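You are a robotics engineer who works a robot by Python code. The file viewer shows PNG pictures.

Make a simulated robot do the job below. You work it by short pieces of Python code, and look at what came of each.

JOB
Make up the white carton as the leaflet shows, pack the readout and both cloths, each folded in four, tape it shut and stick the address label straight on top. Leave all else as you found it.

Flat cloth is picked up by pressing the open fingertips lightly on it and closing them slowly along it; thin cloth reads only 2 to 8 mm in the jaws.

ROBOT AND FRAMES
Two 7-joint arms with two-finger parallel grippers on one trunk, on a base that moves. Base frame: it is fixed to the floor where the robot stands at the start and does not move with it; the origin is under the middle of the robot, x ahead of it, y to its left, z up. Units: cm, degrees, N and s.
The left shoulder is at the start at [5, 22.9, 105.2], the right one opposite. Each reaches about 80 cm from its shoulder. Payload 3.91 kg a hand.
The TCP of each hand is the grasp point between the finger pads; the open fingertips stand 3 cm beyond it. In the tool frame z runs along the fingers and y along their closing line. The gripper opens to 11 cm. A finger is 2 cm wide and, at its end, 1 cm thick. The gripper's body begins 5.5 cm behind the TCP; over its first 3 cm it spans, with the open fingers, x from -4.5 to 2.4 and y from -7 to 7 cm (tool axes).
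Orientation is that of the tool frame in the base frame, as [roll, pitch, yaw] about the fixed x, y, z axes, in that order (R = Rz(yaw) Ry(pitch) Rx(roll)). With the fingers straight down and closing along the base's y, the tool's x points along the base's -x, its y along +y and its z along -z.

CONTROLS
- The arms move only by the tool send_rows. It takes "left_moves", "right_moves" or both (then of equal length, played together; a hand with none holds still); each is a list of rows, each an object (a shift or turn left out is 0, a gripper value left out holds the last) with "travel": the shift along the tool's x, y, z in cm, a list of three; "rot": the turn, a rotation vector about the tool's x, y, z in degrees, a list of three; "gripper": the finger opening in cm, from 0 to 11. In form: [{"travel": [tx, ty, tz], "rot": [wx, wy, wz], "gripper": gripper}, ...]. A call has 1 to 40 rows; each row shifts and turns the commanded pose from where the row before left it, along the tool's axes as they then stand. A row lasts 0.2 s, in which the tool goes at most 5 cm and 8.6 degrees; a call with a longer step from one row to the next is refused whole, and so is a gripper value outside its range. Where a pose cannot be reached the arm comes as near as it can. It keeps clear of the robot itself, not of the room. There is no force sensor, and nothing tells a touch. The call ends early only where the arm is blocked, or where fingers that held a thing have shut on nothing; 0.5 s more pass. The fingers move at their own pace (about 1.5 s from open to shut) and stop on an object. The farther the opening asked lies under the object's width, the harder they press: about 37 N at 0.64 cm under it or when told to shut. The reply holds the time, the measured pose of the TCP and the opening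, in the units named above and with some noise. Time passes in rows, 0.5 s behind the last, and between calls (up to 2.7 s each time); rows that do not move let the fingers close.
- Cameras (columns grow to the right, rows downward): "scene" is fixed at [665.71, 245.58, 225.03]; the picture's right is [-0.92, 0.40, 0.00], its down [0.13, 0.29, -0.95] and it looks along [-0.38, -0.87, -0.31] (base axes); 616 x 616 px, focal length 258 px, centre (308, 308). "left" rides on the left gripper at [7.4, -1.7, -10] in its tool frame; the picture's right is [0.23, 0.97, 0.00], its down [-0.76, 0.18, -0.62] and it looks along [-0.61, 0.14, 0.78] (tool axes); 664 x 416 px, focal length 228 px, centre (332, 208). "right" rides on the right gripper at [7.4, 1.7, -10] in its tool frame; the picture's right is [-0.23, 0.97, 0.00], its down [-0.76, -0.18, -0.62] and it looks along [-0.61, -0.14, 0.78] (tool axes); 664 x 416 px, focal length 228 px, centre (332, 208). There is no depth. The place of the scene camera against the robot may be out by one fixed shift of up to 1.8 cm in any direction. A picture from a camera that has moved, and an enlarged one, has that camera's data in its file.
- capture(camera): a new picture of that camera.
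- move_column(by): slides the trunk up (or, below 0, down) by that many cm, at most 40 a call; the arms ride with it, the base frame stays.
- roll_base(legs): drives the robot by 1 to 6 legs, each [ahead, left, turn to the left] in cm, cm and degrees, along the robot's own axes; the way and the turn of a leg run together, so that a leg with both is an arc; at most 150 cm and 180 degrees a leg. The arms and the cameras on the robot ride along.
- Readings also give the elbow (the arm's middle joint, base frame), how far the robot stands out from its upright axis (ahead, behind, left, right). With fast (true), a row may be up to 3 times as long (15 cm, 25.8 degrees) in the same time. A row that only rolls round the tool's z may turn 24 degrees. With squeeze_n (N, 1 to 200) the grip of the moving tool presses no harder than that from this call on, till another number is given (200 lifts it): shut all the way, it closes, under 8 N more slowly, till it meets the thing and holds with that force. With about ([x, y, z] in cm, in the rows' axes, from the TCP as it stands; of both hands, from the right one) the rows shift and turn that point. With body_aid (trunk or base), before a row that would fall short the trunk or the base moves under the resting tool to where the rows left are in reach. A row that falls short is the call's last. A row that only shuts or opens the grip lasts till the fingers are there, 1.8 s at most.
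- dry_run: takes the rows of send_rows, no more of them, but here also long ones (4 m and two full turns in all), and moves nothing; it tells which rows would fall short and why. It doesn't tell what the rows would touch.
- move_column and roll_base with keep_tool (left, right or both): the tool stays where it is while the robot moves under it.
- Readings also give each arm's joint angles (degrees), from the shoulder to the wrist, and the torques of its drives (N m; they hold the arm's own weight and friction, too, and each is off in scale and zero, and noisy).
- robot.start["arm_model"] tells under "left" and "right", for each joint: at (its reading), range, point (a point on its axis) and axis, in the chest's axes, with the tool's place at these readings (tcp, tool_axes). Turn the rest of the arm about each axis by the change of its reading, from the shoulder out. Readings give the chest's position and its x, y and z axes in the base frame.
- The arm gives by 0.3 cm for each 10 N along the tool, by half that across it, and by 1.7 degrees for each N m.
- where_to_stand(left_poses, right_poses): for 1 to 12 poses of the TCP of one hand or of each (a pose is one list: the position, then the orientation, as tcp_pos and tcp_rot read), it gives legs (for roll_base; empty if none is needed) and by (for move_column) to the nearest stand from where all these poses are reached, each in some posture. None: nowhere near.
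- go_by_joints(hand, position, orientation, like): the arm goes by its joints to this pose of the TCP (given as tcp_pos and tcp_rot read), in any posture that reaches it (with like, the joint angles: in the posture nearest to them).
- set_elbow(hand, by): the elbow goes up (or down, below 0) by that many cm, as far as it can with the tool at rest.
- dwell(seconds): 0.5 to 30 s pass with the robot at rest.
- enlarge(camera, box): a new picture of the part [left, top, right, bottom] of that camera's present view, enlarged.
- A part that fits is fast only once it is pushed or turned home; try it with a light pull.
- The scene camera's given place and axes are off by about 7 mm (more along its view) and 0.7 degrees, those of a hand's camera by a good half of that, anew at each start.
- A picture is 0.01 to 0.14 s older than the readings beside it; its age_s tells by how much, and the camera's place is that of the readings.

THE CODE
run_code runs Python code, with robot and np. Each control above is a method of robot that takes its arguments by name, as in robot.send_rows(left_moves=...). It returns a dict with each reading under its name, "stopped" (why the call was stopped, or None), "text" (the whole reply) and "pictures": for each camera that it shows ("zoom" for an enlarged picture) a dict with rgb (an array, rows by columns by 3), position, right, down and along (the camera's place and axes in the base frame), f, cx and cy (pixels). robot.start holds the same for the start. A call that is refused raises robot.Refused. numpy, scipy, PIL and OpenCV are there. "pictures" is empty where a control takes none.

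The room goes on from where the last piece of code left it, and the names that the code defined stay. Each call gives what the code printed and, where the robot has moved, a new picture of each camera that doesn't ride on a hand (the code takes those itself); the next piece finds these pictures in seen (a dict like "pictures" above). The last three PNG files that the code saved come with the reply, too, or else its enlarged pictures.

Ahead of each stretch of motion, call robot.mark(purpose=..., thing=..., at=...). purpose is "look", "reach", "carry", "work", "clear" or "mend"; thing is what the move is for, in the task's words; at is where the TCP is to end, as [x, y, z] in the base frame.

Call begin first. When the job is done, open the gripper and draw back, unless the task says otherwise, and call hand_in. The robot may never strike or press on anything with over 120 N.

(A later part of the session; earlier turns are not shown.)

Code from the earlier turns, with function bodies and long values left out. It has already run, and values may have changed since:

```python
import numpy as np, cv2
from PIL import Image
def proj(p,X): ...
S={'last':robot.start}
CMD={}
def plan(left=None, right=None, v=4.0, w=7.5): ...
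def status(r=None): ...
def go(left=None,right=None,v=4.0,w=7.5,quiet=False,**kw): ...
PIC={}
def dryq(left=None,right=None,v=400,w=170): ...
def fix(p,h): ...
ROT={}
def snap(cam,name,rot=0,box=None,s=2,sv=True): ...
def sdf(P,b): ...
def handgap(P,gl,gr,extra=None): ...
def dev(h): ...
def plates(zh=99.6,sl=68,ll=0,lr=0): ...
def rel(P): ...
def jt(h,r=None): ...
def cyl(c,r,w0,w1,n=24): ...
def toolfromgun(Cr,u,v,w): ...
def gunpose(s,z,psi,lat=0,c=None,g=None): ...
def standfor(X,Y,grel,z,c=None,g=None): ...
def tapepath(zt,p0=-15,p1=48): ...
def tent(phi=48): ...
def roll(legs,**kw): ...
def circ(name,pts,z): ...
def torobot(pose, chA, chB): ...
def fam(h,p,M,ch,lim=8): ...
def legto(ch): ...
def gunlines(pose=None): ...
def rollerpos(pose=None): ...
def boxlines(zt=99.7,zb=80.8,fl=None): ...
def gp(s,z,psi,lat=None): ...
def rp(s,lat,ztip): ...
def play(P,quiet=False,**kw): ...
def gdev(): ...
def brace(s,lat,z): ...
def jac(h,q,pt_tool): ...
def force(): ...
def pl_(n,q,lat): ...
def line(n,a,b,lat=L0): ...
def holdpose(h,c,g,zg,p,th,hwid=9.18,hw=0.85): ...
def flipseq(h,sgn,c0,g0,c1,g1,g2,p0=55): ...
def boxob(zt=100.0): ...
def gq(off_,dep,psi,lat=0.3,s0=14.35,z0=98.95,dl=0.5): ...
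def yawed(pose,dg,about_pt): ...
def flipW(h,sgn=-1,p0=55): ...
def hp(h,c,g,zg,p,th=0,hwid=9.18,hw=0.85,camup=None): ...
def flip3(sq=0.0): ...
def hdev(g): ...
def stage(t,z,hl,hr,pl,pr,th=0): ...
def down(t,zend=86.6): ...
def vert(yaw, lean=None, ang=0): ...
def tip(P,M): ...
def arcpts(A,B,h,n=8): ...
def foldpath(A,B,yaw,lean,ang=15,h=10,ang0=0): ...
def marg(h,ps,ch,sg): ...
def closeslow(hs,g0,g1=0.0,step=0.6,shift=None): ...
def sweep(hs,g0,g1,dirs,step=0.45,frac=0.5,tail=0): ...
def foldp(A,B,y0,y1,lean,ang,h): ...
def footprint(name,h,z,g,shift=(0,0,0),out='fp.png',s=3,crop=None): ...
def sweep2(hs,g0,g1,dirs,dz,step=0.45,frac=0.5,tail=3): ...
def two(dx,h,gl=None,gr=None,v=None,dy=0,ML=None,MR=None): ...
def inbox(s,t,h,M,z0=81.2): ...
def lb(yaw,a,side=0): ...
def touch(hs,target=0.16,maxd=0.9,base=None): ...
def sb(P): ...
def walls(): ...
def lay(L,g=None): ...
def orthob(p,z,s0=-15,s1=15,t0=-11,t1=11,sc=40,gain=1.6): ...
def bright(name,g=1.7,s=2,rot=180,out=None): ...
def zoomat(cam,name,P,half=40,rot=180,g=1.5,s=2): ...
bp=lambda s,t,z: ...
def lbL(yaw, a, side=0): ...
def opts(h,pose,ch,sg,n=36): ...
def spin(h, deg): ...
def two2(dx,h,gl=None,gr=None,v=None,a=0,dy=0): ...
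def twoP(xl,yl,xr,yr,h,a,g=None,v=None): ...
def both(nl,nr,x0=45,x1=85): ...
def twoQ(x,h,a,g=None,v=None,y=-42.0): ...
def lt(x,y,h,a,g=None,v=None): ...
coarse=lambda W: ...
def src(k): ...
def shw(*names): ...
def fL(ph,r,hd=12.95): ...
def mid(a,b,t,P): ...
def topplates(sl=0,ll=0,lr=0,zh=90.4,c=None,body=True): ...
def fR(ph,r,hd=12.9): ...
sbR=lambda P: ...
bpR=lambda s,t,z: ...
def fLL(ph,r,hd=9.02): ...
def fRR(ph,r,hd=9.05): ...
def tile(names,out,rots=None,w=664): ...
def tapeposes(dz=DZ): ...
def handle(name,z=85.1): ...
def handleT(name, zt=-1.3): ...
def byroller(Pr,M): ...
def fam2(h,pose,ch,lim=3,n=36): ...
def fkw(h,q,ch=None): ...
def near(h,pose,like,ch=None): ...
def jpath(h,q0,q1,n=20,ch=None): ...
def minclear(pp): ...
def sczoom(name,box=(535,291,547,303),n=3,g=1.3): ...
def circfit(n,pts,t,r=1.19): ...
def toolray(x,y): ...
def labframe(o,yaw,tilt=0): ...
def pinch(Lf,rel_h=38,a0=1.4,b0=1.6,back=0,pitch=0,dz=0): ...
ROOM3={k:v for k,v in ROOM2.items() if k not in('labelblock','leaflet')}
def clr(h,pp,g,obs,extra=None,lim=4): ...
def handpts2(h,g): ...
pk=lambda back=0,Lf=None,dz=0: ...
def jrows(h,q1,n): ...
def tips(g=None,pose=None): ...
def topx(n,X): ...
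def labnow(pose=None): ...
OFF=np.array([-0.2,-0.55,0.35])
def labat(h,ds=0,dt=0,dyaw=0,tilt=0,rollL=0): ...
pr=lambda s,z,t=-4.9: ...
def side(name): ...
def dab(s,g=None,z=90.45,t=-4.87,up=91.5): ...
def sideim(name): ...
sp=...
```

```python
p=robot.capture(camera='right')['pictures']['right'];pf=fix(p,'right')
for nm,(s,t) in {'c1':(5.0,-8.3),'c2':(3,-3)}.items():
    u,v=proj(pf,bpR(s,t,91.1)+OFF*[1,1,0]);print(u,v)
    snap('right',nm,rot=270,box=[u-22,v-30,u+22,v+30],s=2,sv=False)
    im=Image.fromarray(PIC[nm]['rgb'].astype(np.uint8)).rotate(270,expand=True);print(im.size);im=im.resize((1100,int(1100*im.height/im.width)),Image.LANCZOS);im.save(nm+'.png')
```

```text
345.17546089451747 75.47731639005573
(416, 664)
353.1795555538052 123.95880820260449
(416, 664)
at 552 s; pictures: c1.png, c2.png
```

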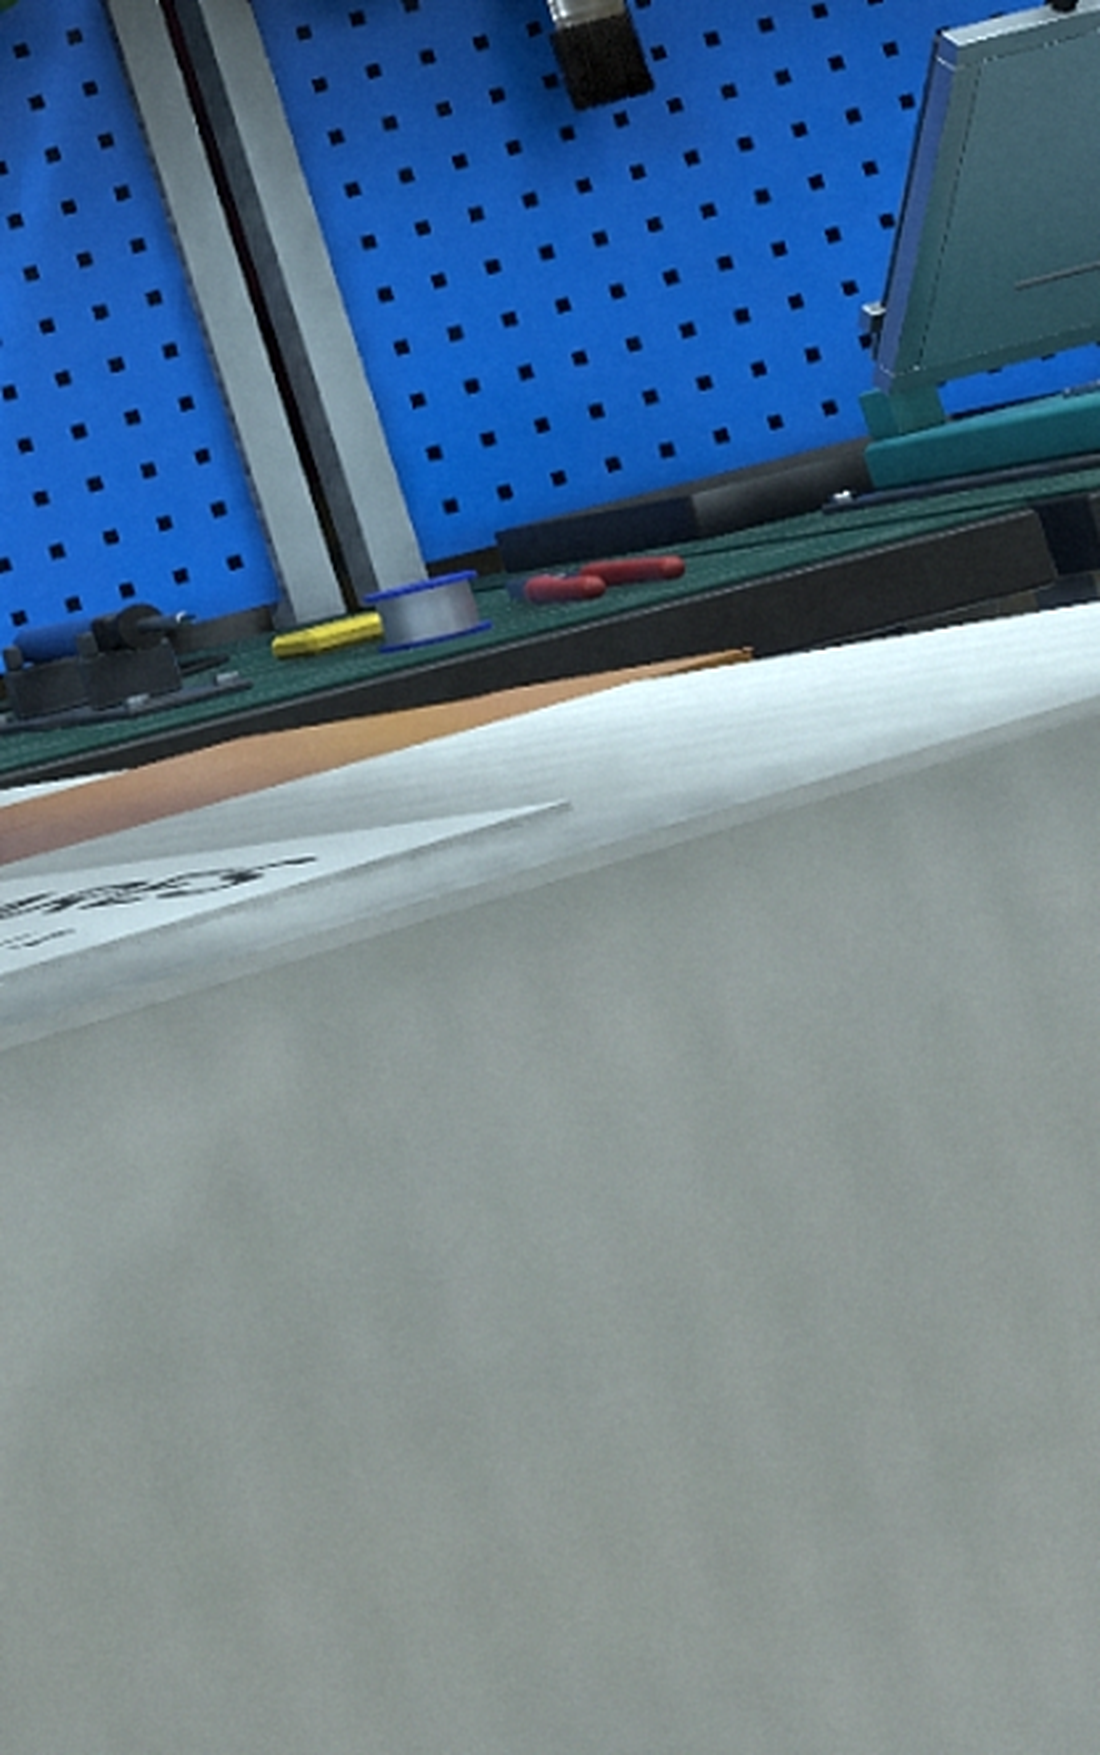

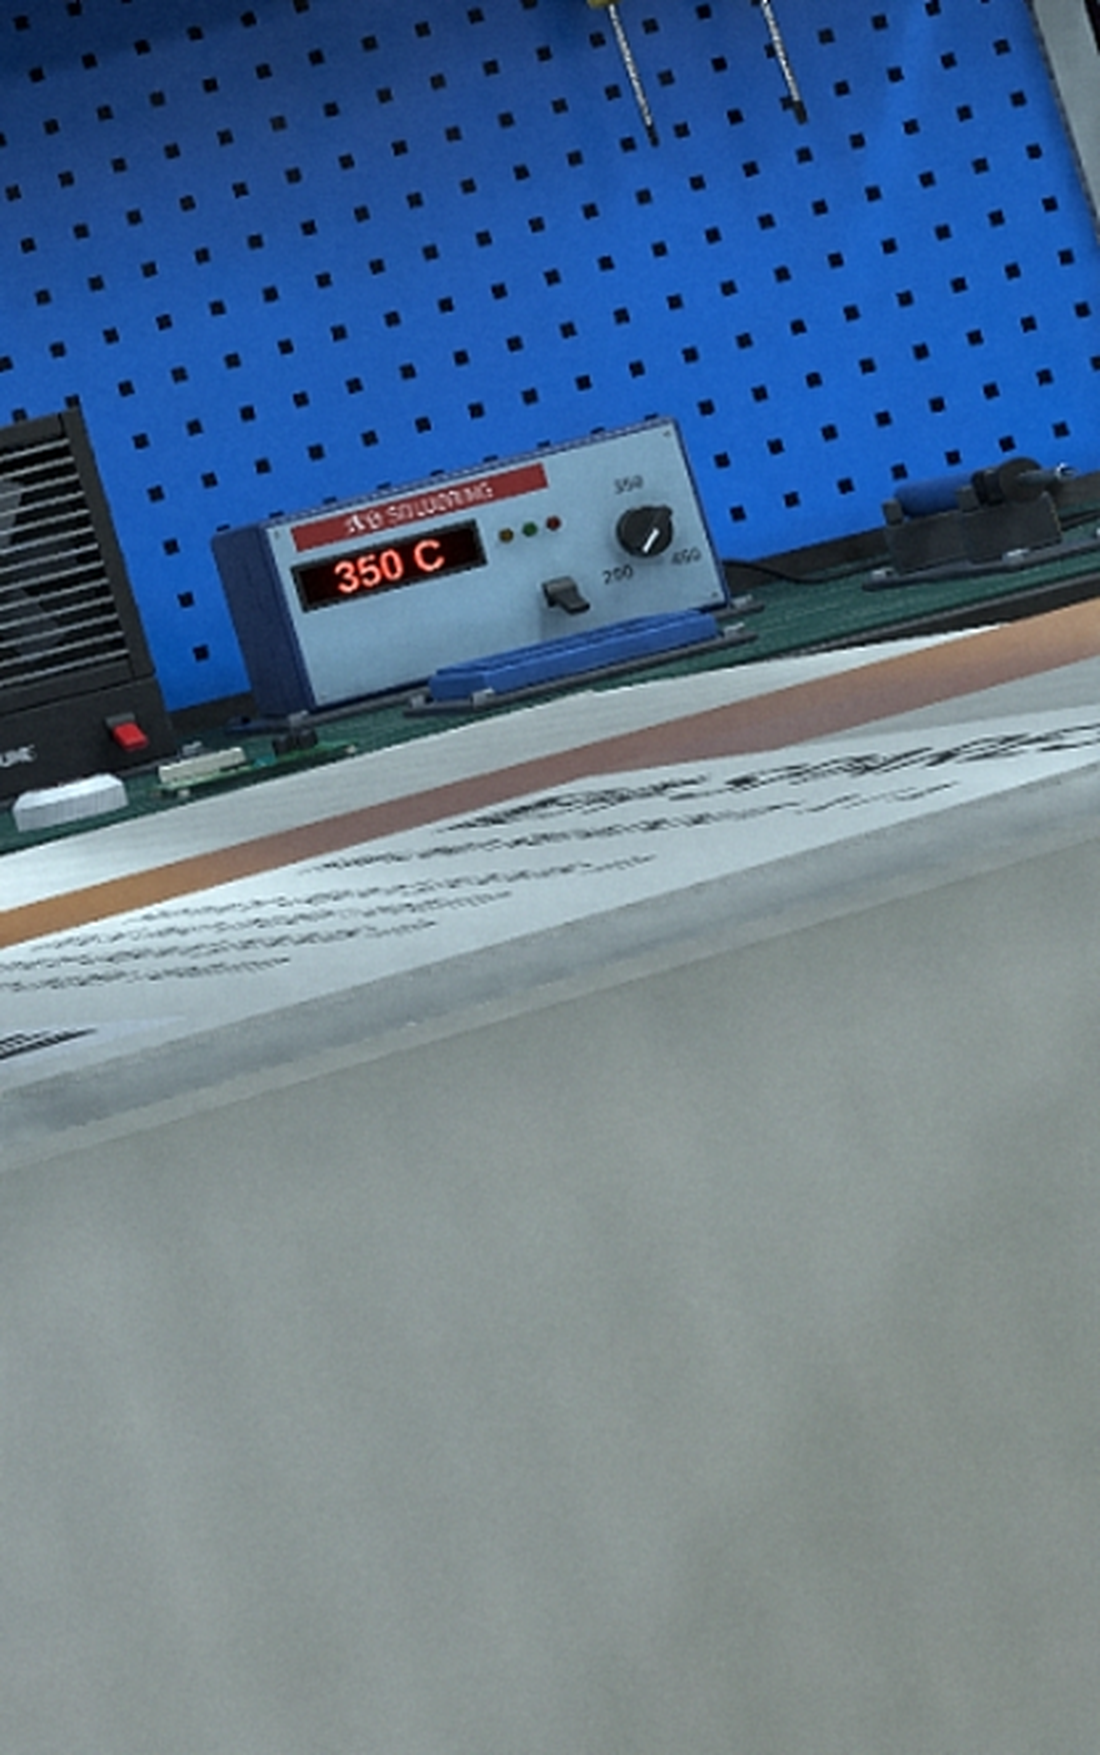

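```python
robot.mark(purpose='work',thing='address label',at=[float(x) for x in pr(4.6,90.45)[0]])
go([(*pr(-4.6,91.5),None,1.5),(*pr(-4.3,91.6),1.4,0.3),(*pr(-4.0,91.5),1.4,0.15)],quiet=True)
print(S['last']['left_opening'])
sp=-4.0
first=True
for s in [-3.8,-1.1,1.7,4.6]:
    W=([] if first else [(*pr(sp,91.5),None,1.5)])+dab(s)[1:]
    first=False
    r=go(W,quiet=True)
    print(s,dev('left'),S['last']['stopped'],S['last']['left_opening'])
    sp=s
side('sd10')
snap('left','lf10',rot=0,s=2)
Image.fromarray(sideim('sd10')).save('sd10b.png')
```

```text
1.34
-3.8 [-0.16  0.03  0.3 ] None 1.34
-1.1 [-0.21  0.01  0.33] None 1.34
1.7 [-0.21  0.1   0.34] None 1.34
4.6 [-0.12  0.07  0.33] None 1.34
at 558 s; pictures: scene, lf10.png, sd10b.png
```

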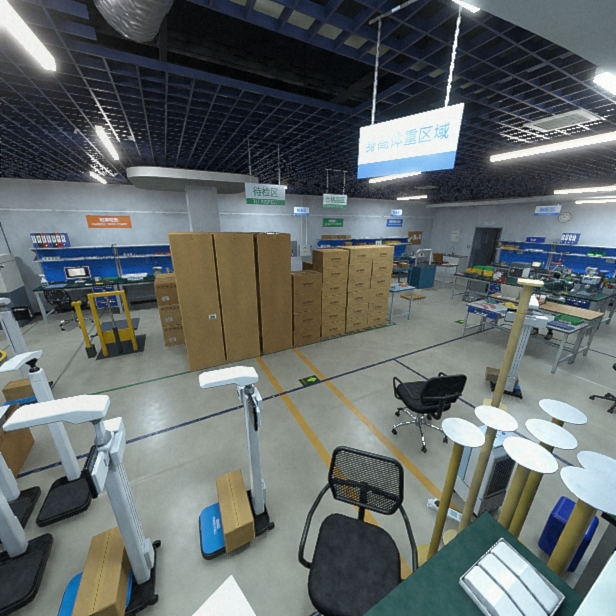

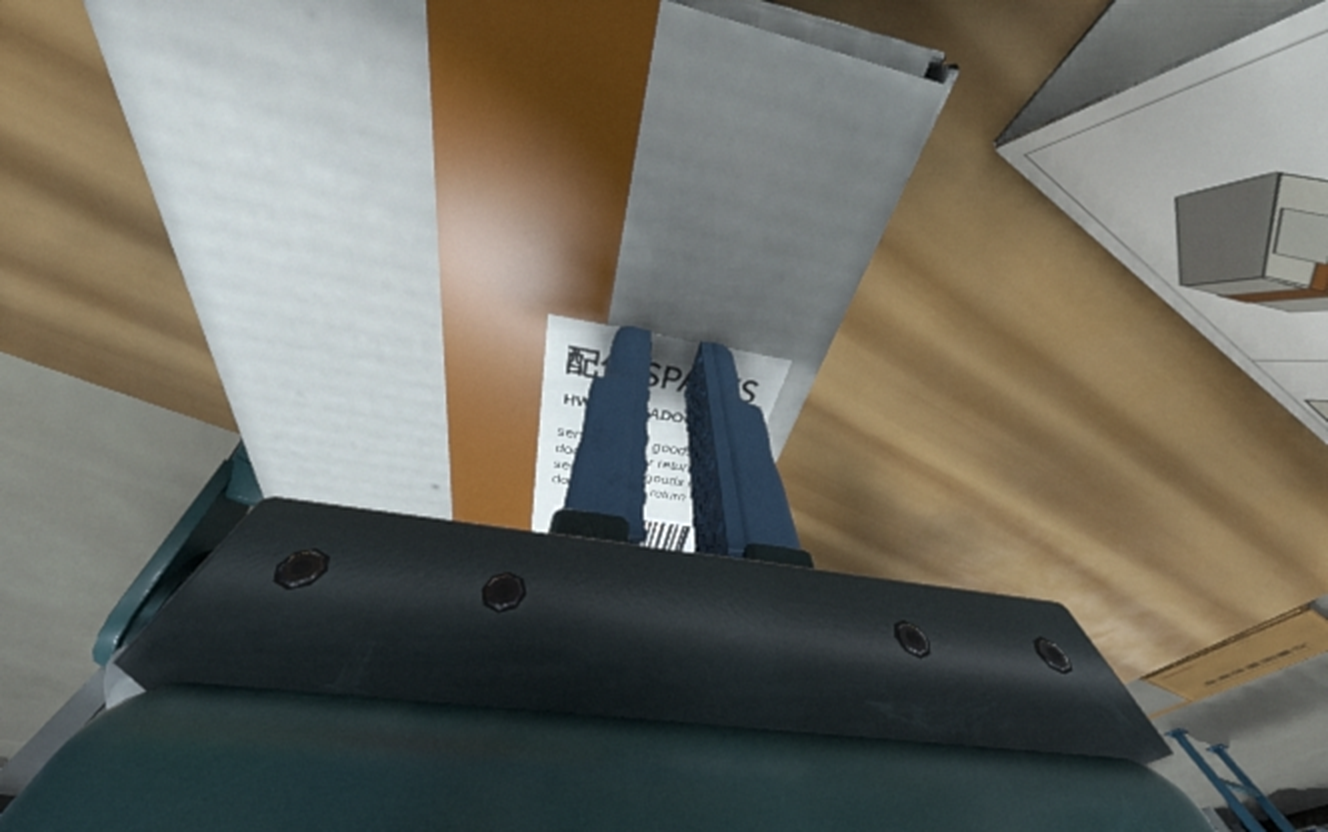

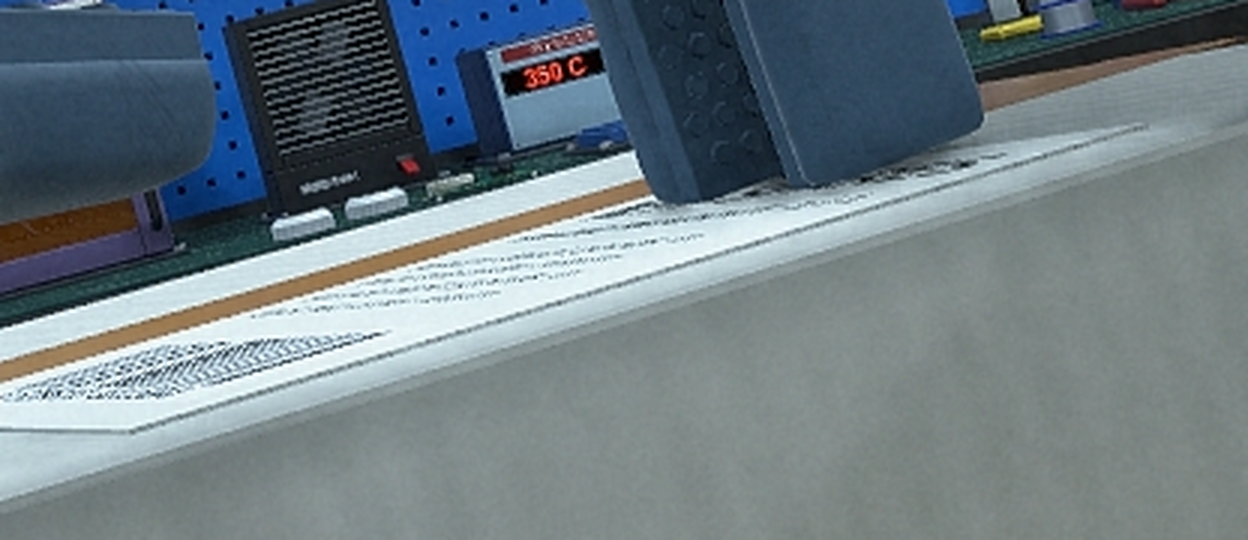

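```python
ML=vert(15,195,28)
WL=[(*pr(4.6,93.5),None,2.5),(bp(-3,-1,106.5),ML,8.0,3.5)]
pR,MR=CMD['right']
WR=[None,(pR+np.array([1.0,-3.0,4.0]),MR,8.0,3.5)]
dryq(coarse(WL),[ (None,None,None),WR[1][:3]])
P=plan(WL,WR);print(len(P['left']))
OB={k:v for k,v in ROOM3.items() if k!='label'}
clr('left',P['left'],8,OB);clr('right',P['right'],8,OB);handgap(P,8,8)
```

```text
DRY: every row is in reach
6
left {'finger-box': (0.8, 0)} of 6
right {'finger-box': (3.1, 0)} of 6
hand to hand (5.6, 2)
at 558 s; pictures: scene
```

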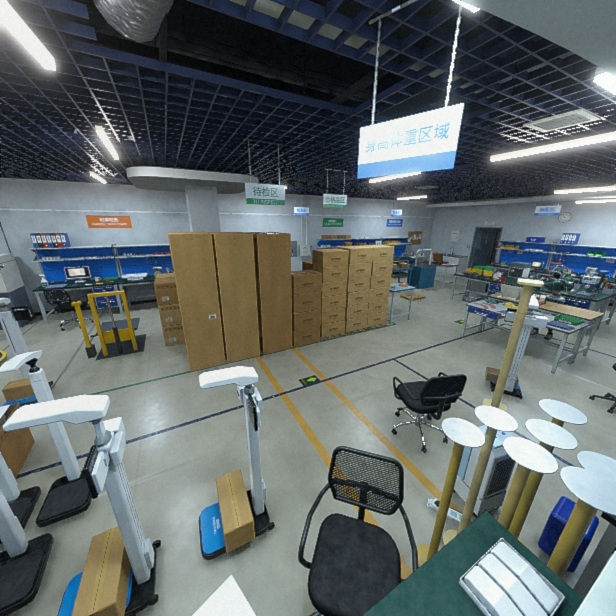

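```python
robot.mark(purpose='clear',thing='white carton',at=[float(x) for x in WL[-1][0]])
go(WL,WR)
snap('left','fin1',rot=0,s=2)
snap('right','fin1r',rot=270,s=2)
```

```text
left [ 61.92 -14.51 106.42] [179.8 -28.1  15. ] open 8.03 | off cmd [-0.18  0.02 -0.08] 0.2 | q [136.7, -0.2, -108.7, 102.4, -73.2, 75.2, 109.3] elbow [49.4, 11.41, 133.12]
right [ 61.92 -32.88  99.26] [-94.5   1.4 -31.7] open 7.96 | off cmd [-0.02 -0.07  0.02] 0.7 | q [89.4, 94.0, -111.3, 126.4, 12.8, 26.8, -29.5] elbow [27.4, -63.5, 110.19]
t 559.7 base [22.75, -9.37, 0.0] chest [22.71, -9.55, 110.95] stopped None
at 560 s; pictures: scene, fin1.png, fin1r.png
```

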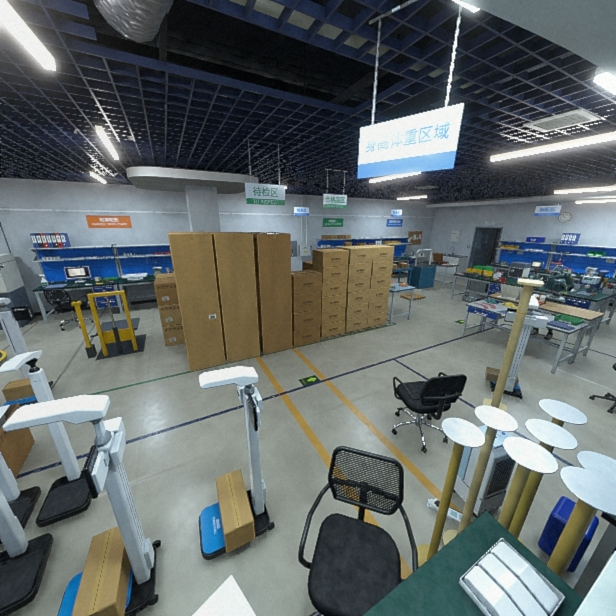

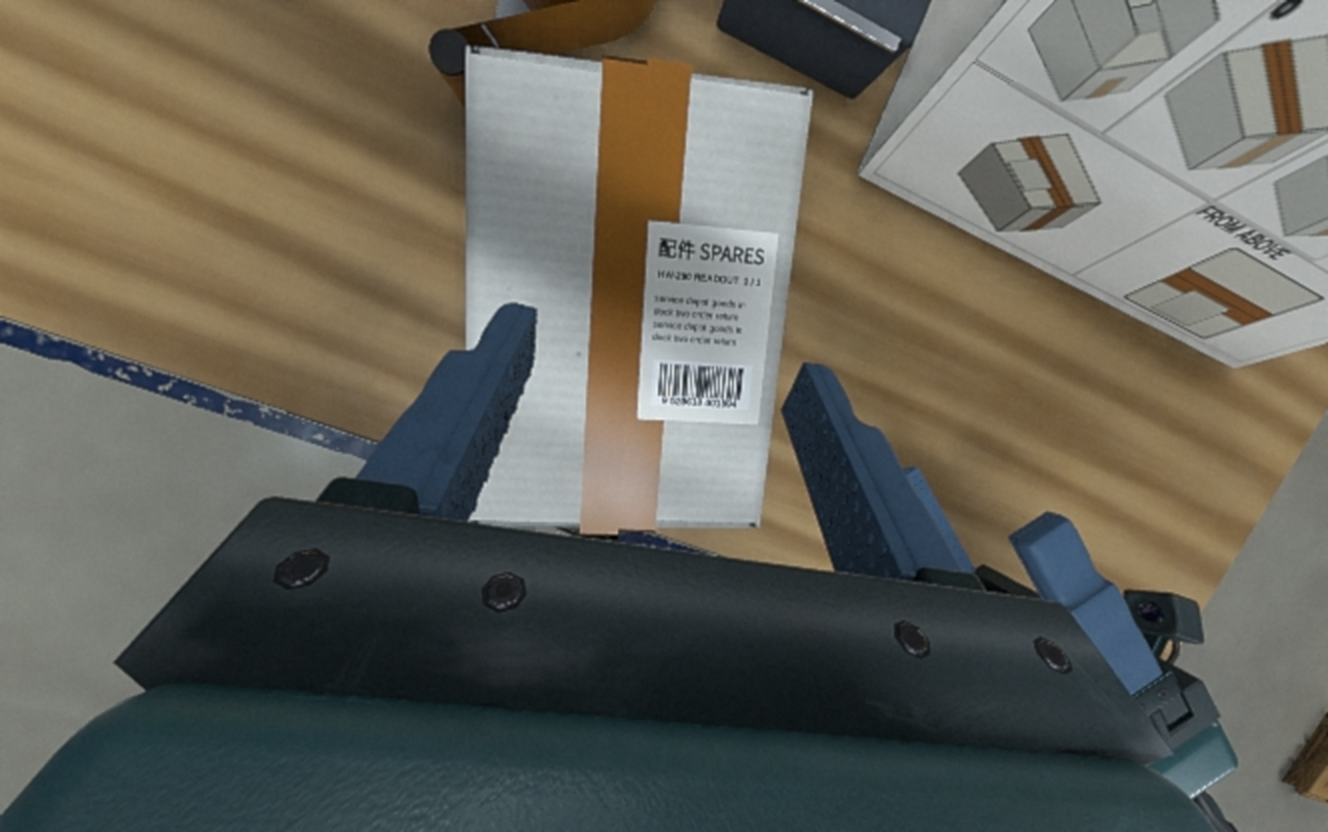

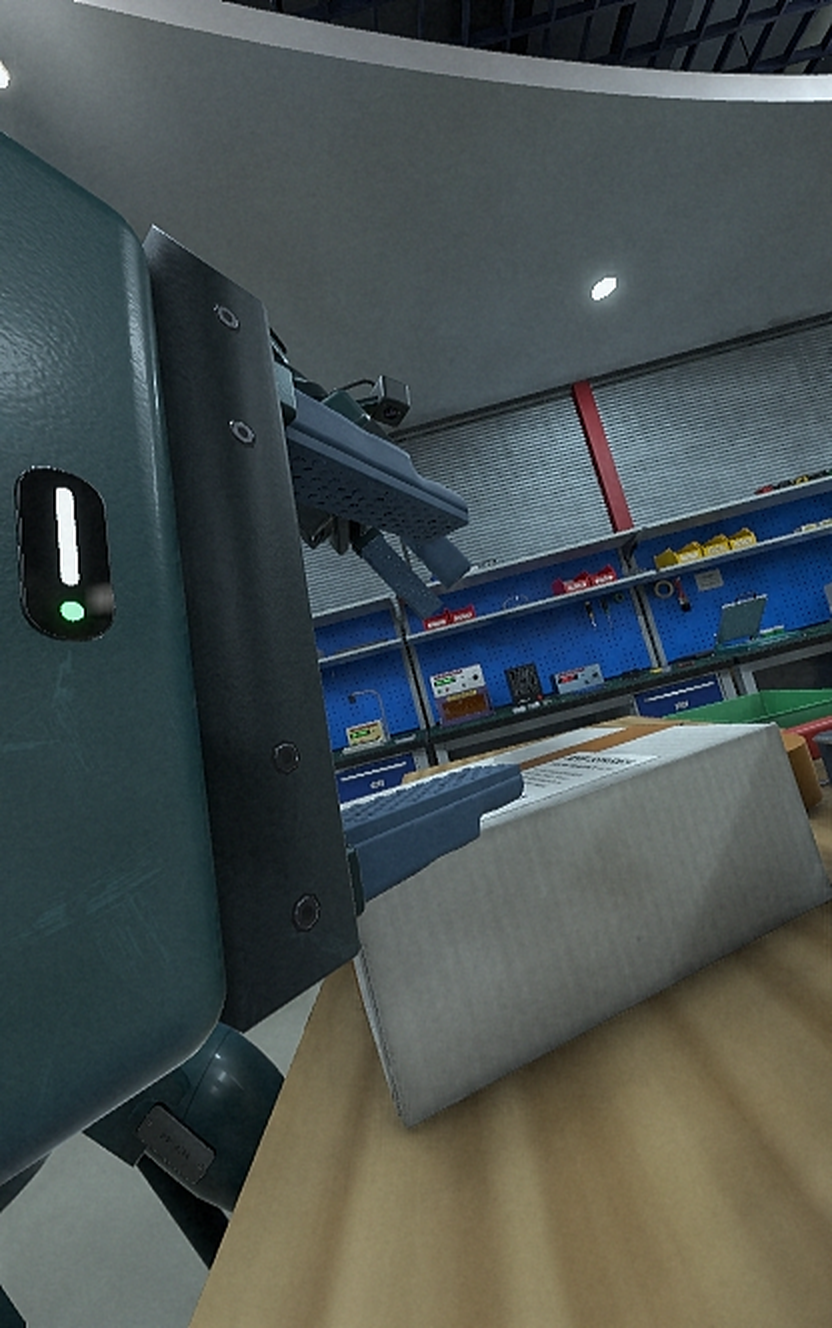

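```python
robot.mark(purpose='clear',thing='white carton',at=[40.0,-14.5,106.4])
r=robot.roll_base(legs=[[-22,0,0]]);S['last']=r
print(r['text'])
snap('left','fin2',rot=0,s=2)
snap('right','fin2r',rot=270,s=2)
```

```text
clock: 561.6
left_tcp_pos: [39.81, -14.5, 106.41]
left_tcp_rot: [179.9, -28.0, 15.0]
left_opening: 8.03
left_joint angles: [136.6, -0.2, -108.8, 102.2, -73.0, 75.3, 109.1]
left_joint torques: [6.42, 4.61, 4.52, -2.33, -0.87, 0.19, 0.18]
left_elbow: [27.4, 11.4, 132.99]
right_tcp_pos: [39.76, -32.87, 99.26]
right_tcp_rot: [-94.5, 1.4, -31.8]
right_opening: 7.96
right_joint angles: [89.4, 93.9, -111.4, 126.4, 13.1, 26.8, -29.8]
right_joint torques: [4.84, 0.26, 4.87, 1.72, 0.22, 0.53, -0.02]
right_elbow: [5.29, -63.51, 110.21]
trunk travel left (down, up): [-33.0, 17.3]
robot x, y, heading: [0.7, -9.65, 0.1]
stands out: [43.0, 30.0, 30.0, 60.0]
chest position: [0.57, -9.52, 110.96]
chest axes: [[1.0, -0.0003, 0.0003], [0.0003, 1.0, 0.0], [-0.0003, 0.0, 1.0]]
at 562 s; pictures: scene, fin2.png, fin2r.png
```

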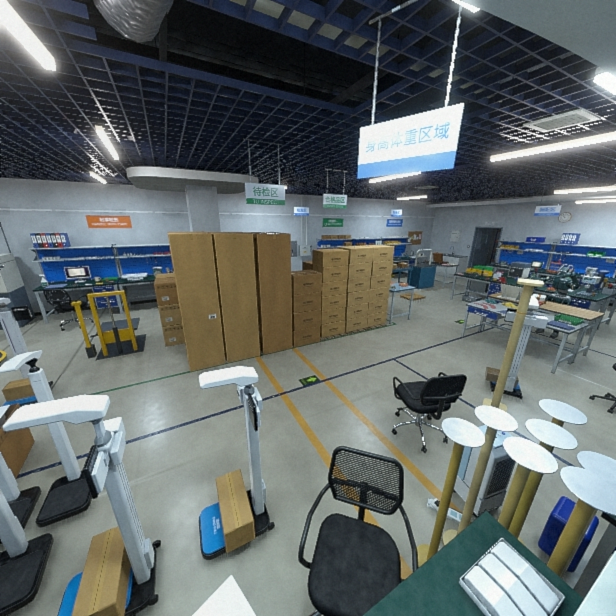

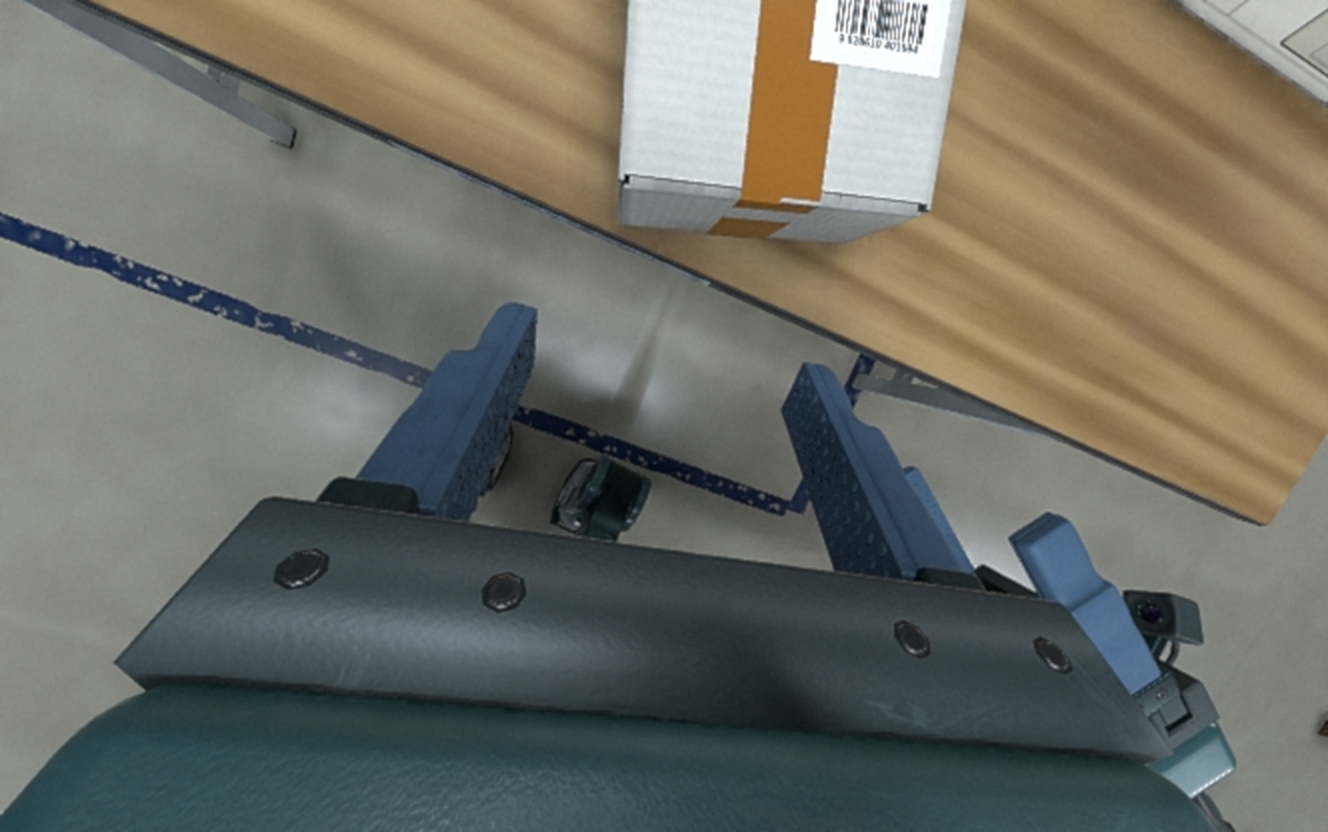

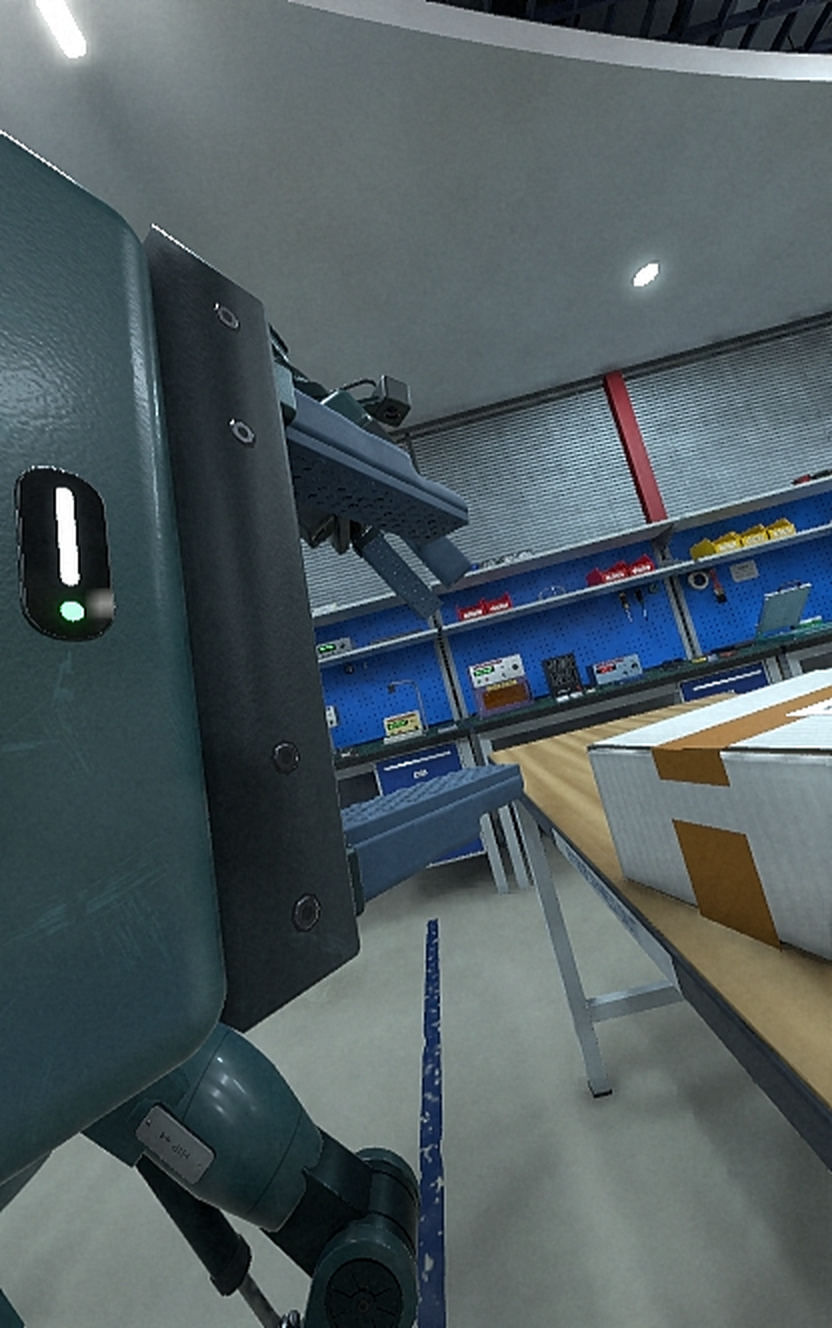

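```python
snap('right','nw1',rot=270,box=[355,0,495,130],s=2,sv=False)
im=Image.fromarray(PIC['nw1']['rgb'].astype(np.uint8)).rotate(270,expand=True);print(im.size);im=im.resize((im.width*2,im.height*2),Image.LANCZOS);im.save('nw1.png')
snap('left','nw2',rot=0,box=[300,50,480,140],s=2)
print(list(PIC.keys()))
import os;print(sorted(os.listdir('.'))[:600])
```

```text
(416, 664)
['L1', 'R1', 'lf0', 'lf1', 'lf2', 'tg_r', 'lb_r', 'tg_l', 'L0', 'R0', 'R2', 'L2', 'e1', 'e2', 'fr', 'fl1', 'fl2', 'R3', 'L3', 'R4', 'L4', 'R5', 'S1', 'L5', 'R6', 'gL', 'gR', 'bR', 'bL', 'gL2', 'L6', 'L6z', 'L7', 'S2', 'R7', 'L8', 'R8', 'L9', 'S3', 'R9', 'L10', 'R10', 'L11', 'S4', 'R11', 'L12', 'R12', 'L13', 'R13', 'L14', 'R14', 'L15', 'R15', 'L16', 'R16', 'L17', 'R17', 'L18', 'S5', 'R18', 'L19', 'R19', 'L20', 'R20', 'L21', 'R21', 'L22', 'R22', 'L23', 'R23', 'L24', 'R24', 'L25', 'R25', 'L26', 'R26', 'L27', 'R27', 'L28', 'R28', 'L29', 'S6', 'R29', 'L30', 'R30', 'R31', 'L31', 'R32', 'S7', 'R33', 'L32', 'S8', 'L33', 'L33z', 'L34', 'L35', 'L36', 'R34', 'L37', 'R34z', 'R35', 'R35z', 'R35b', 'R36', 'L38', 'S9', 'R36z', 'R37', 'S10', 'R38', 'S11', 'R39', 'R40', 'R41', 'S12', 'R42', 'S13', 'R43', 'S14', 'R43z', 'R44', 'S15', 'R44z', 'S15z', 'R45', 'S16z', 'L39', 'R46z', 'S17z', 'R47z', 'S18z', 'R48z', 'S19z', 'R49z', 'S20z', 'R49y', 'R50z', 'S21z', 'R51z', 'S22z', 'R52z', 'S23z', 'R52', 'S23y', 'R53z', 'S24y', 'R54', 'R54z', 'R55z', 'S25y', 'R55y', 'R56y', 'R57y', 'R58y', 'S26y', 'L40', 'R59y', 'R60y', 'R60z', 'R61y', 'S27y', 'R62', 'L41', 'L42', 'L43', 'R63', 'L44', 'R64', 'L45', 'R65', 'R66', 'L46', 'S28', 'L47', 'R67', 'L48', 'R68', 'R69', 'L49', 'R70', 'L50', 'S29', 'R71', 'L51', 'S30', 'R72', 'L52', 'R73', 'L53', 'R74', 'L54', 'R75', 'L55', 'R76', 'L56', 'R77', 'L57', 'R78', 'R79', 'R80', 'L58', 'R81',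 'L59', 'R82', 'L60', 'R82z', 'L60z', 'R83', 'L61', 'L62', 'R84', 'L63', 'R85', 'L64', 'R86', 'L65', 'R87', 'Sz', 'Lz', 'Rz_', 'L66', 'R88', 'L67', 'R89', 'R90', 'R91', 'R92', 'L68', 'R93', 'L69', 'R94', 'L70', 'Sz2', 'R95', 'R96', 'R97', 'R98', 'R99', 'Za', 'Zb', 'Zc', 'R100', 'R101', 'R102', 'R103', 'R104', 'R105', 'R106', 'L71', 'R107', 'L72', 'R108', 'L73', 'L74', 'R109', 'R110', 'L75', 'R111', 'L76', 'R112', 'L77', 'R113', 'L78', 'R114', 'L79', 'R115', 'L80', 'R116', 'L81', 'R117', 'L82', 'R118', 'L83', 'R119', 'L84', 'R120', 'L85', 'L86', 'R121', 'L87', 'R122', 'L88', 'R123', 'R124', 'R125', 'L89', 'L90', 'L91', 'L92', 'L93', 'R126', 'sc', 'r0', 'l0', 'l1', 'r1', 'lz', 'l2', 'l3', 'l4', 'l5', 'l6', 'r6', 'lab', 'l7', 'r7', 'r8', 'l8', 'r9', 'l9', 'r10', 'l10', 'r11', 'l11', 'l12', 'r12', 'l13', 'l14', 'r15', 'l15', 's15', 'rz', 'r16', 's16', 's17', 'r17', 'l17', 's18', 'l19', 's19', 'l20', 'l21', 's21', 's22', 'r23', 's23', 'r24', 'r24z', 'r24y', 'r25', 'r26', 'r27', 'r28', 'r29', 'r30', 's31', 'r31', 'l32', 'r32', 'l33', 'r33', 'l34', 'l35', 'r35', 'l36', 'r36', 'l37', 'r37', 'l38', 'r38', 'l39', 'l40', 'r40', 'l41', 'r41', 'r42', 'l43', 'r43', 'l44', 'r44', 'l45', 'l46', 'r46', 'l47', 'r47', 'r48', 'r49', 'l49', 'sd9', 'lf9', 'c1', 'c2', 'sd10', 'lf10', 'fin1', 'fin1r', 'fin2', 'fin2r', 'nw1', 'nw2']
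['.link', '.mark', '.new', '.shown', 'L1.png', 'L10.png', 'L11.png', 'L12.png', 'L13.png', 'L14.png', 'L15.png', 'L16.png', 'L17.png', 'L18.png', 'L19.png', 'L1_u.png', 'L2.png', 'L20.png', 'L21.png', 'L22.png', 'L23.png', 'L24.png', 'L25.png', 'L26.png', 'L27.png', 'L28.png', 'L29.png', 'L2_u.png', 'L3.png', 'L30.png', 'L31.png', 'L32.png', 'L33.png', 'L33z.png', 'L34.png', 'L35.png', 'L36.png', 'L37.png', 'L38.png', 'L4.png', 'L40.png', 'L41.png', 'L42.png', 'L43.png', 'L44.png', 'L45.png', 'L46.png', 'L47.png', 'L48.png', 'L5.png', 'L50.png', 'L51.png', 'L52.png', 'L53.png', 'L54.png', 'L55.png', 'L56.png', 'L57.png', 'L58.png', 'L59.png', 'L6.png', 'L60.png', 'L60z.png', 'L61.png', 'L62.png', 'L63.png', 'L64.png', 'L65.png', 'L66.png', 'L67.png', 'L68.png', 'L69.png', 'L6z.png', 'L7.png', 'L70.png', 'L71.png', 'L72.png', 'L73.png', 'L74.png', 'L75.png', 'L76.png', 'L77.png', 'L78.png', 'L79.png', 'L8.png', 'L80.png', 'L81.png', 'L83.png', 'L84.png', 'L85.png', 'L86.png', 'L87.png', 'L88.png', 'L89.png', 'L9.png', 'L90.png', 'L92.png', 'L93.png', 'Lz.png', 'R1.png', 'R10.png', 'R100.png', 'R101.png', 'R102.png', 'R103.png', 'R104.png', 'R105.png', 'R106.png', 'R107.png', 'R108.png', 'R109.png', 'R11.png', 'R110.png', 'R111.png', 'R112.png', 'R113.png', 'R114.png', 'R115.png', 'R116.png', 'R117.png', 'R119.png', 'R12.png', 'R120.png', 'R121.png', 'R122.png', 'R124.png', 'R125.png', 'R126.png', 'R13.png', 'R14.png', 'R15.png', 'R16.png', 'R17.png', 'R18.png', 'R19.png', 'R1_u.png', 'R2.png', 'R20.png', 'R21.png', 'R22.png', 'R23.png', 'R24.png', 'R25.png', 'R26.png', 'R27.png', 'R28.png', 'R29.png', 'R2_u.png', 'R3.png', 'R30.png', 'R31.png', 'R32.png', 'R33.png', 'R34.png', 'R34z.png', 'R35.png', 'R35b.png', 'R35z.png', 'R36.png', 'R36z.png', 'R37.png', 'R38.png', 'R4.png',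 'R41.png', 'R42.png', 'R43.png', 'R43z.png', 'R44.png', 'R44z.png', 'R45.png', 'R46z.png', 'R47z.png', 'R49y.png', 'R5.png', 'R51z.png', 'R52.png', 'R52z.png', 'R53z.png', 'R54.png', 'R54z.png', 'R55y.png', 'R55z.png', 'R56y.png', 'R57y.png', 'R58y.png', 'R59y.png', 'R6.png', 'R60y.png', 'R60z.png', 'R61y.png', 'R62.png', 'R63.png', 'R64.png', 'R65.png', 'R66.png', 'R67.png', 'R68.png', 'R7.png', 'R70.png', 'R71.png', 'R72.png', 'R73.png', 'R74.png', 'R75.png', 'R76.png', 'R77.png', 'R78.png', 'R79.png', 'R8.png', 'R80.png', 'R81.png', 'R82.png', 'R82z.png', 'R83.png', 'R84.png', 'R85.png', 'R86.png', 'R87.png', 'R88.png', 'R89.png', 'R9.png', 'R90.png', 'R91.png', 'R92.png', 'R93.png', 'R94.png', 'R95.png', 'R96.png', 'R97.png', 'R98.png', 'R99.png', 'Rz_.png', 'S1.png', 'S10.png', 'S11.png', 'S12.png', 'S13.png', 'S14.png', 'S15.png', 'S15z.png', 'S16z.png', 'S17z.png', 'S18z.png', 'S19z.png', 'S2.png', 'S20z.png', 'S21z.png', 'S22z.png', 'S23y.png', 'S23z.png', 'S24y.png', 'S25y.png', 'S26y.png', 'S27y.png', 'S28.png', 'S29.png', 'S3.png', 'S30.png', 'S4.png', 'S5.png', 'S6.png', 'S7.png', 'S8.png', 'S9.png', 'Sz.png', 'Sz2.png', 'Za.png', 'Zb.png', 'Zc.png', 'c1.png', 'c2.png', 'cmp.png', 'e1.png', 'e2.png', 'fin1.png', 'fin1r.png', 'fin2.png', 'fin2r.png', 'fl1.png', 'fl2.png', 'fpL.png', 'fpR.png', 'fr.png', 'gL.png', 'gL2.png', 'gR.png', 'h.png', 'l.png', 'l0.png', 'l1.png', 'l10.png', 'l11.png', 'l12.png', 'l17.png', 'l2.png', 'l3.png', 'l32.png', 'l33.png', 'l34.png', 'l35.png', 'l36.png', 'l37.png', 'l38.png', 'l4.png', 'l40.png', 'l41.png', 'l43.png', 'l44.png', 'l45.png', 'l46.png', 'l47.png', 'l49.png', 'l5.png', 'l6.png', 'l7.png', 'l8.png', 'l9.png', 'lab.png', 'lb_r.png', 'lf0.png', 'lf1.png', 'lf10.png', 'lf2.png', 'lf9.png', 'lz.png', 'now.json', 'nw1.png',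 'nw2.png', 'o.png', 'o1.png', 'o2.png', 'o3.png', 'o4.png', 'o5.png', 'ortho.png', 'pics', 'printed.txt', 'r.png', 'r0.png', 'r1.png', 'r10.png', 'r11.png', 'r12.png', 'r15.png', 'r16.png', 'r23.png', 'r24.png', 'r24y.png', 'r24z.png', 'r25.png', 'r26.png', 'r27.png', 'r28.png', 'r29.png', 'r30.png', 'r31.png', 'r32.png', 'r33.png', 'r35.png', 'r36.png', 'r37.png', 'r38.png', 'r40.png', 'r41.png', 'r42.png', 'r43.png', 'r44.png', 'r46.png', 'r47.png', 'r48.png', 'r49.png', 'r6.png', 'r7.png', 'r8.png', 'r9.png', 'rz.png', 's15.png', 's16.png', 's17.png', 's18.png', 's19.png', 's21.png', 's22.png', 's23.png', 's31.png', 'sc.png', 'sd.png', 'sd10.png', 'sd10b.png', 'sd9.png', 'sd9b.png', 't1.png', 't2.png', 't3.png', 'tg_l.png', 'tg_r.png', 'z.png', 'z2.png', 'z3.png']
at 562 s; pictures: nw1.png, nw2.png
```

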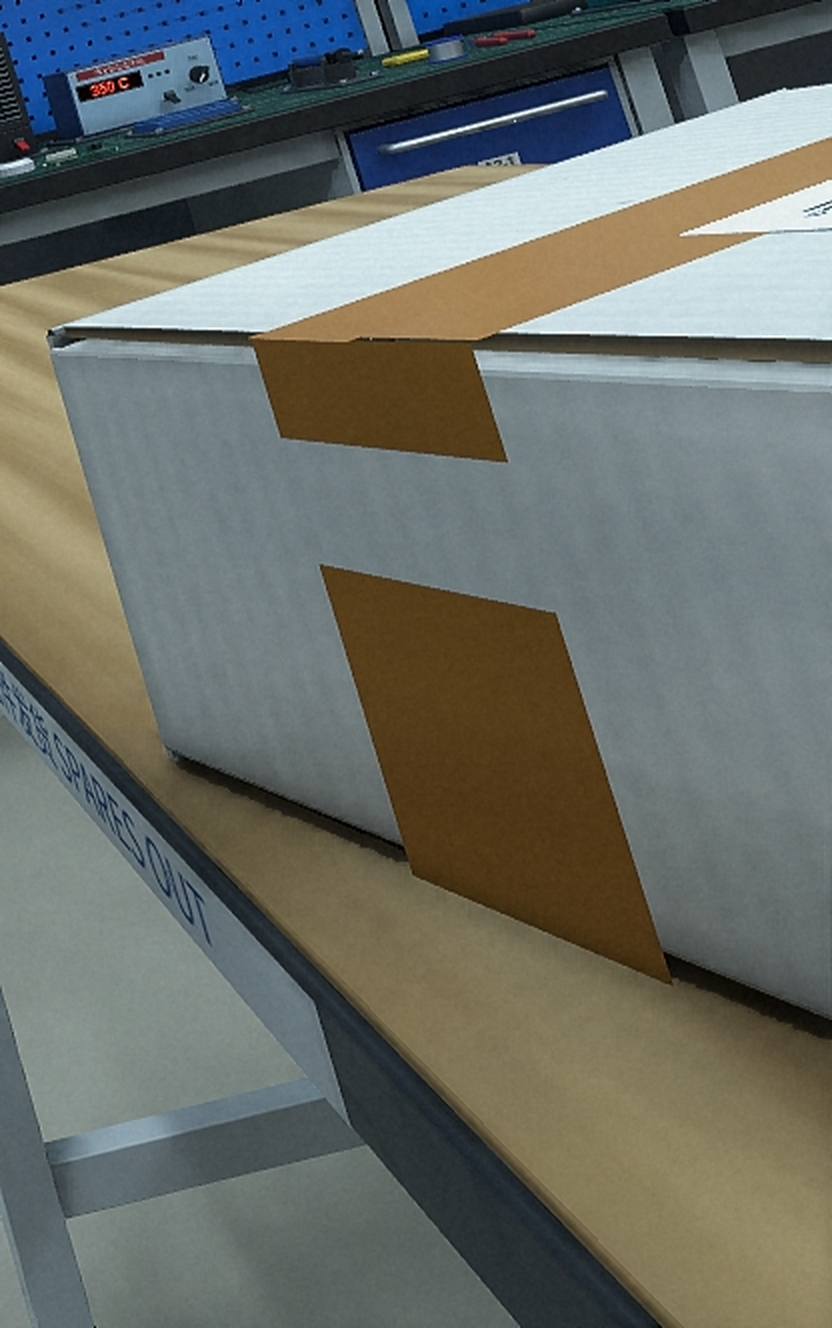

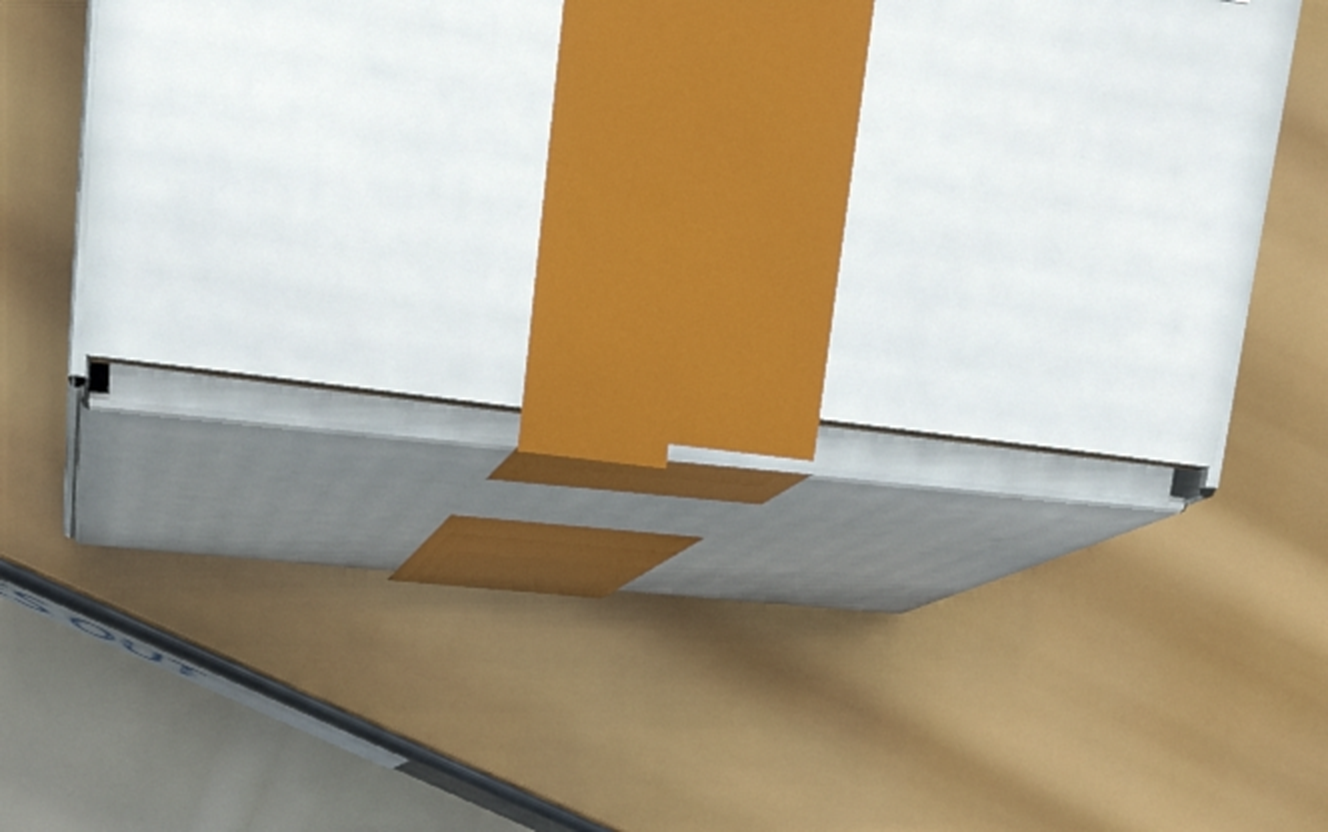

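```python
for n in ['lf0','lf1','lf2']:
    print(n,PIC[n]['rgb'].shape,ROT[n])
    im=Image.open(n+'.png');print(im.size);im.save('v_'+n+'.png')
```

```text
Traceback (most recent call last):
  File "code377", line 2, in <module>
    print(n,PIC[n]['rgb'].shape,ROT[n])
                                ~~~^^^
KeyError: 'lf0'
at 562 s; pictures: none, as the robot has not moved
```

```python
for n in ['lf0','lf1','lf2']:
    print(n,PIC[n]['rgb'].shape)
    im=Image.open(n+'.png');print(im.size)
    if im.width<900: im=im.resize((im.width*2,im.height*2),Image.LANCZOS)
    im.save('v_'+n+'.png')
```

```text
lf0 (416, 664, 3)
(1328, 832)
lf1 (416, 664, 3)
(1328, 832)
lf2 (416, 664, 3)
(1328, 832)
at 562 s; pictures: v_lf0.png, v_lf1.png, v_lf2.png
```

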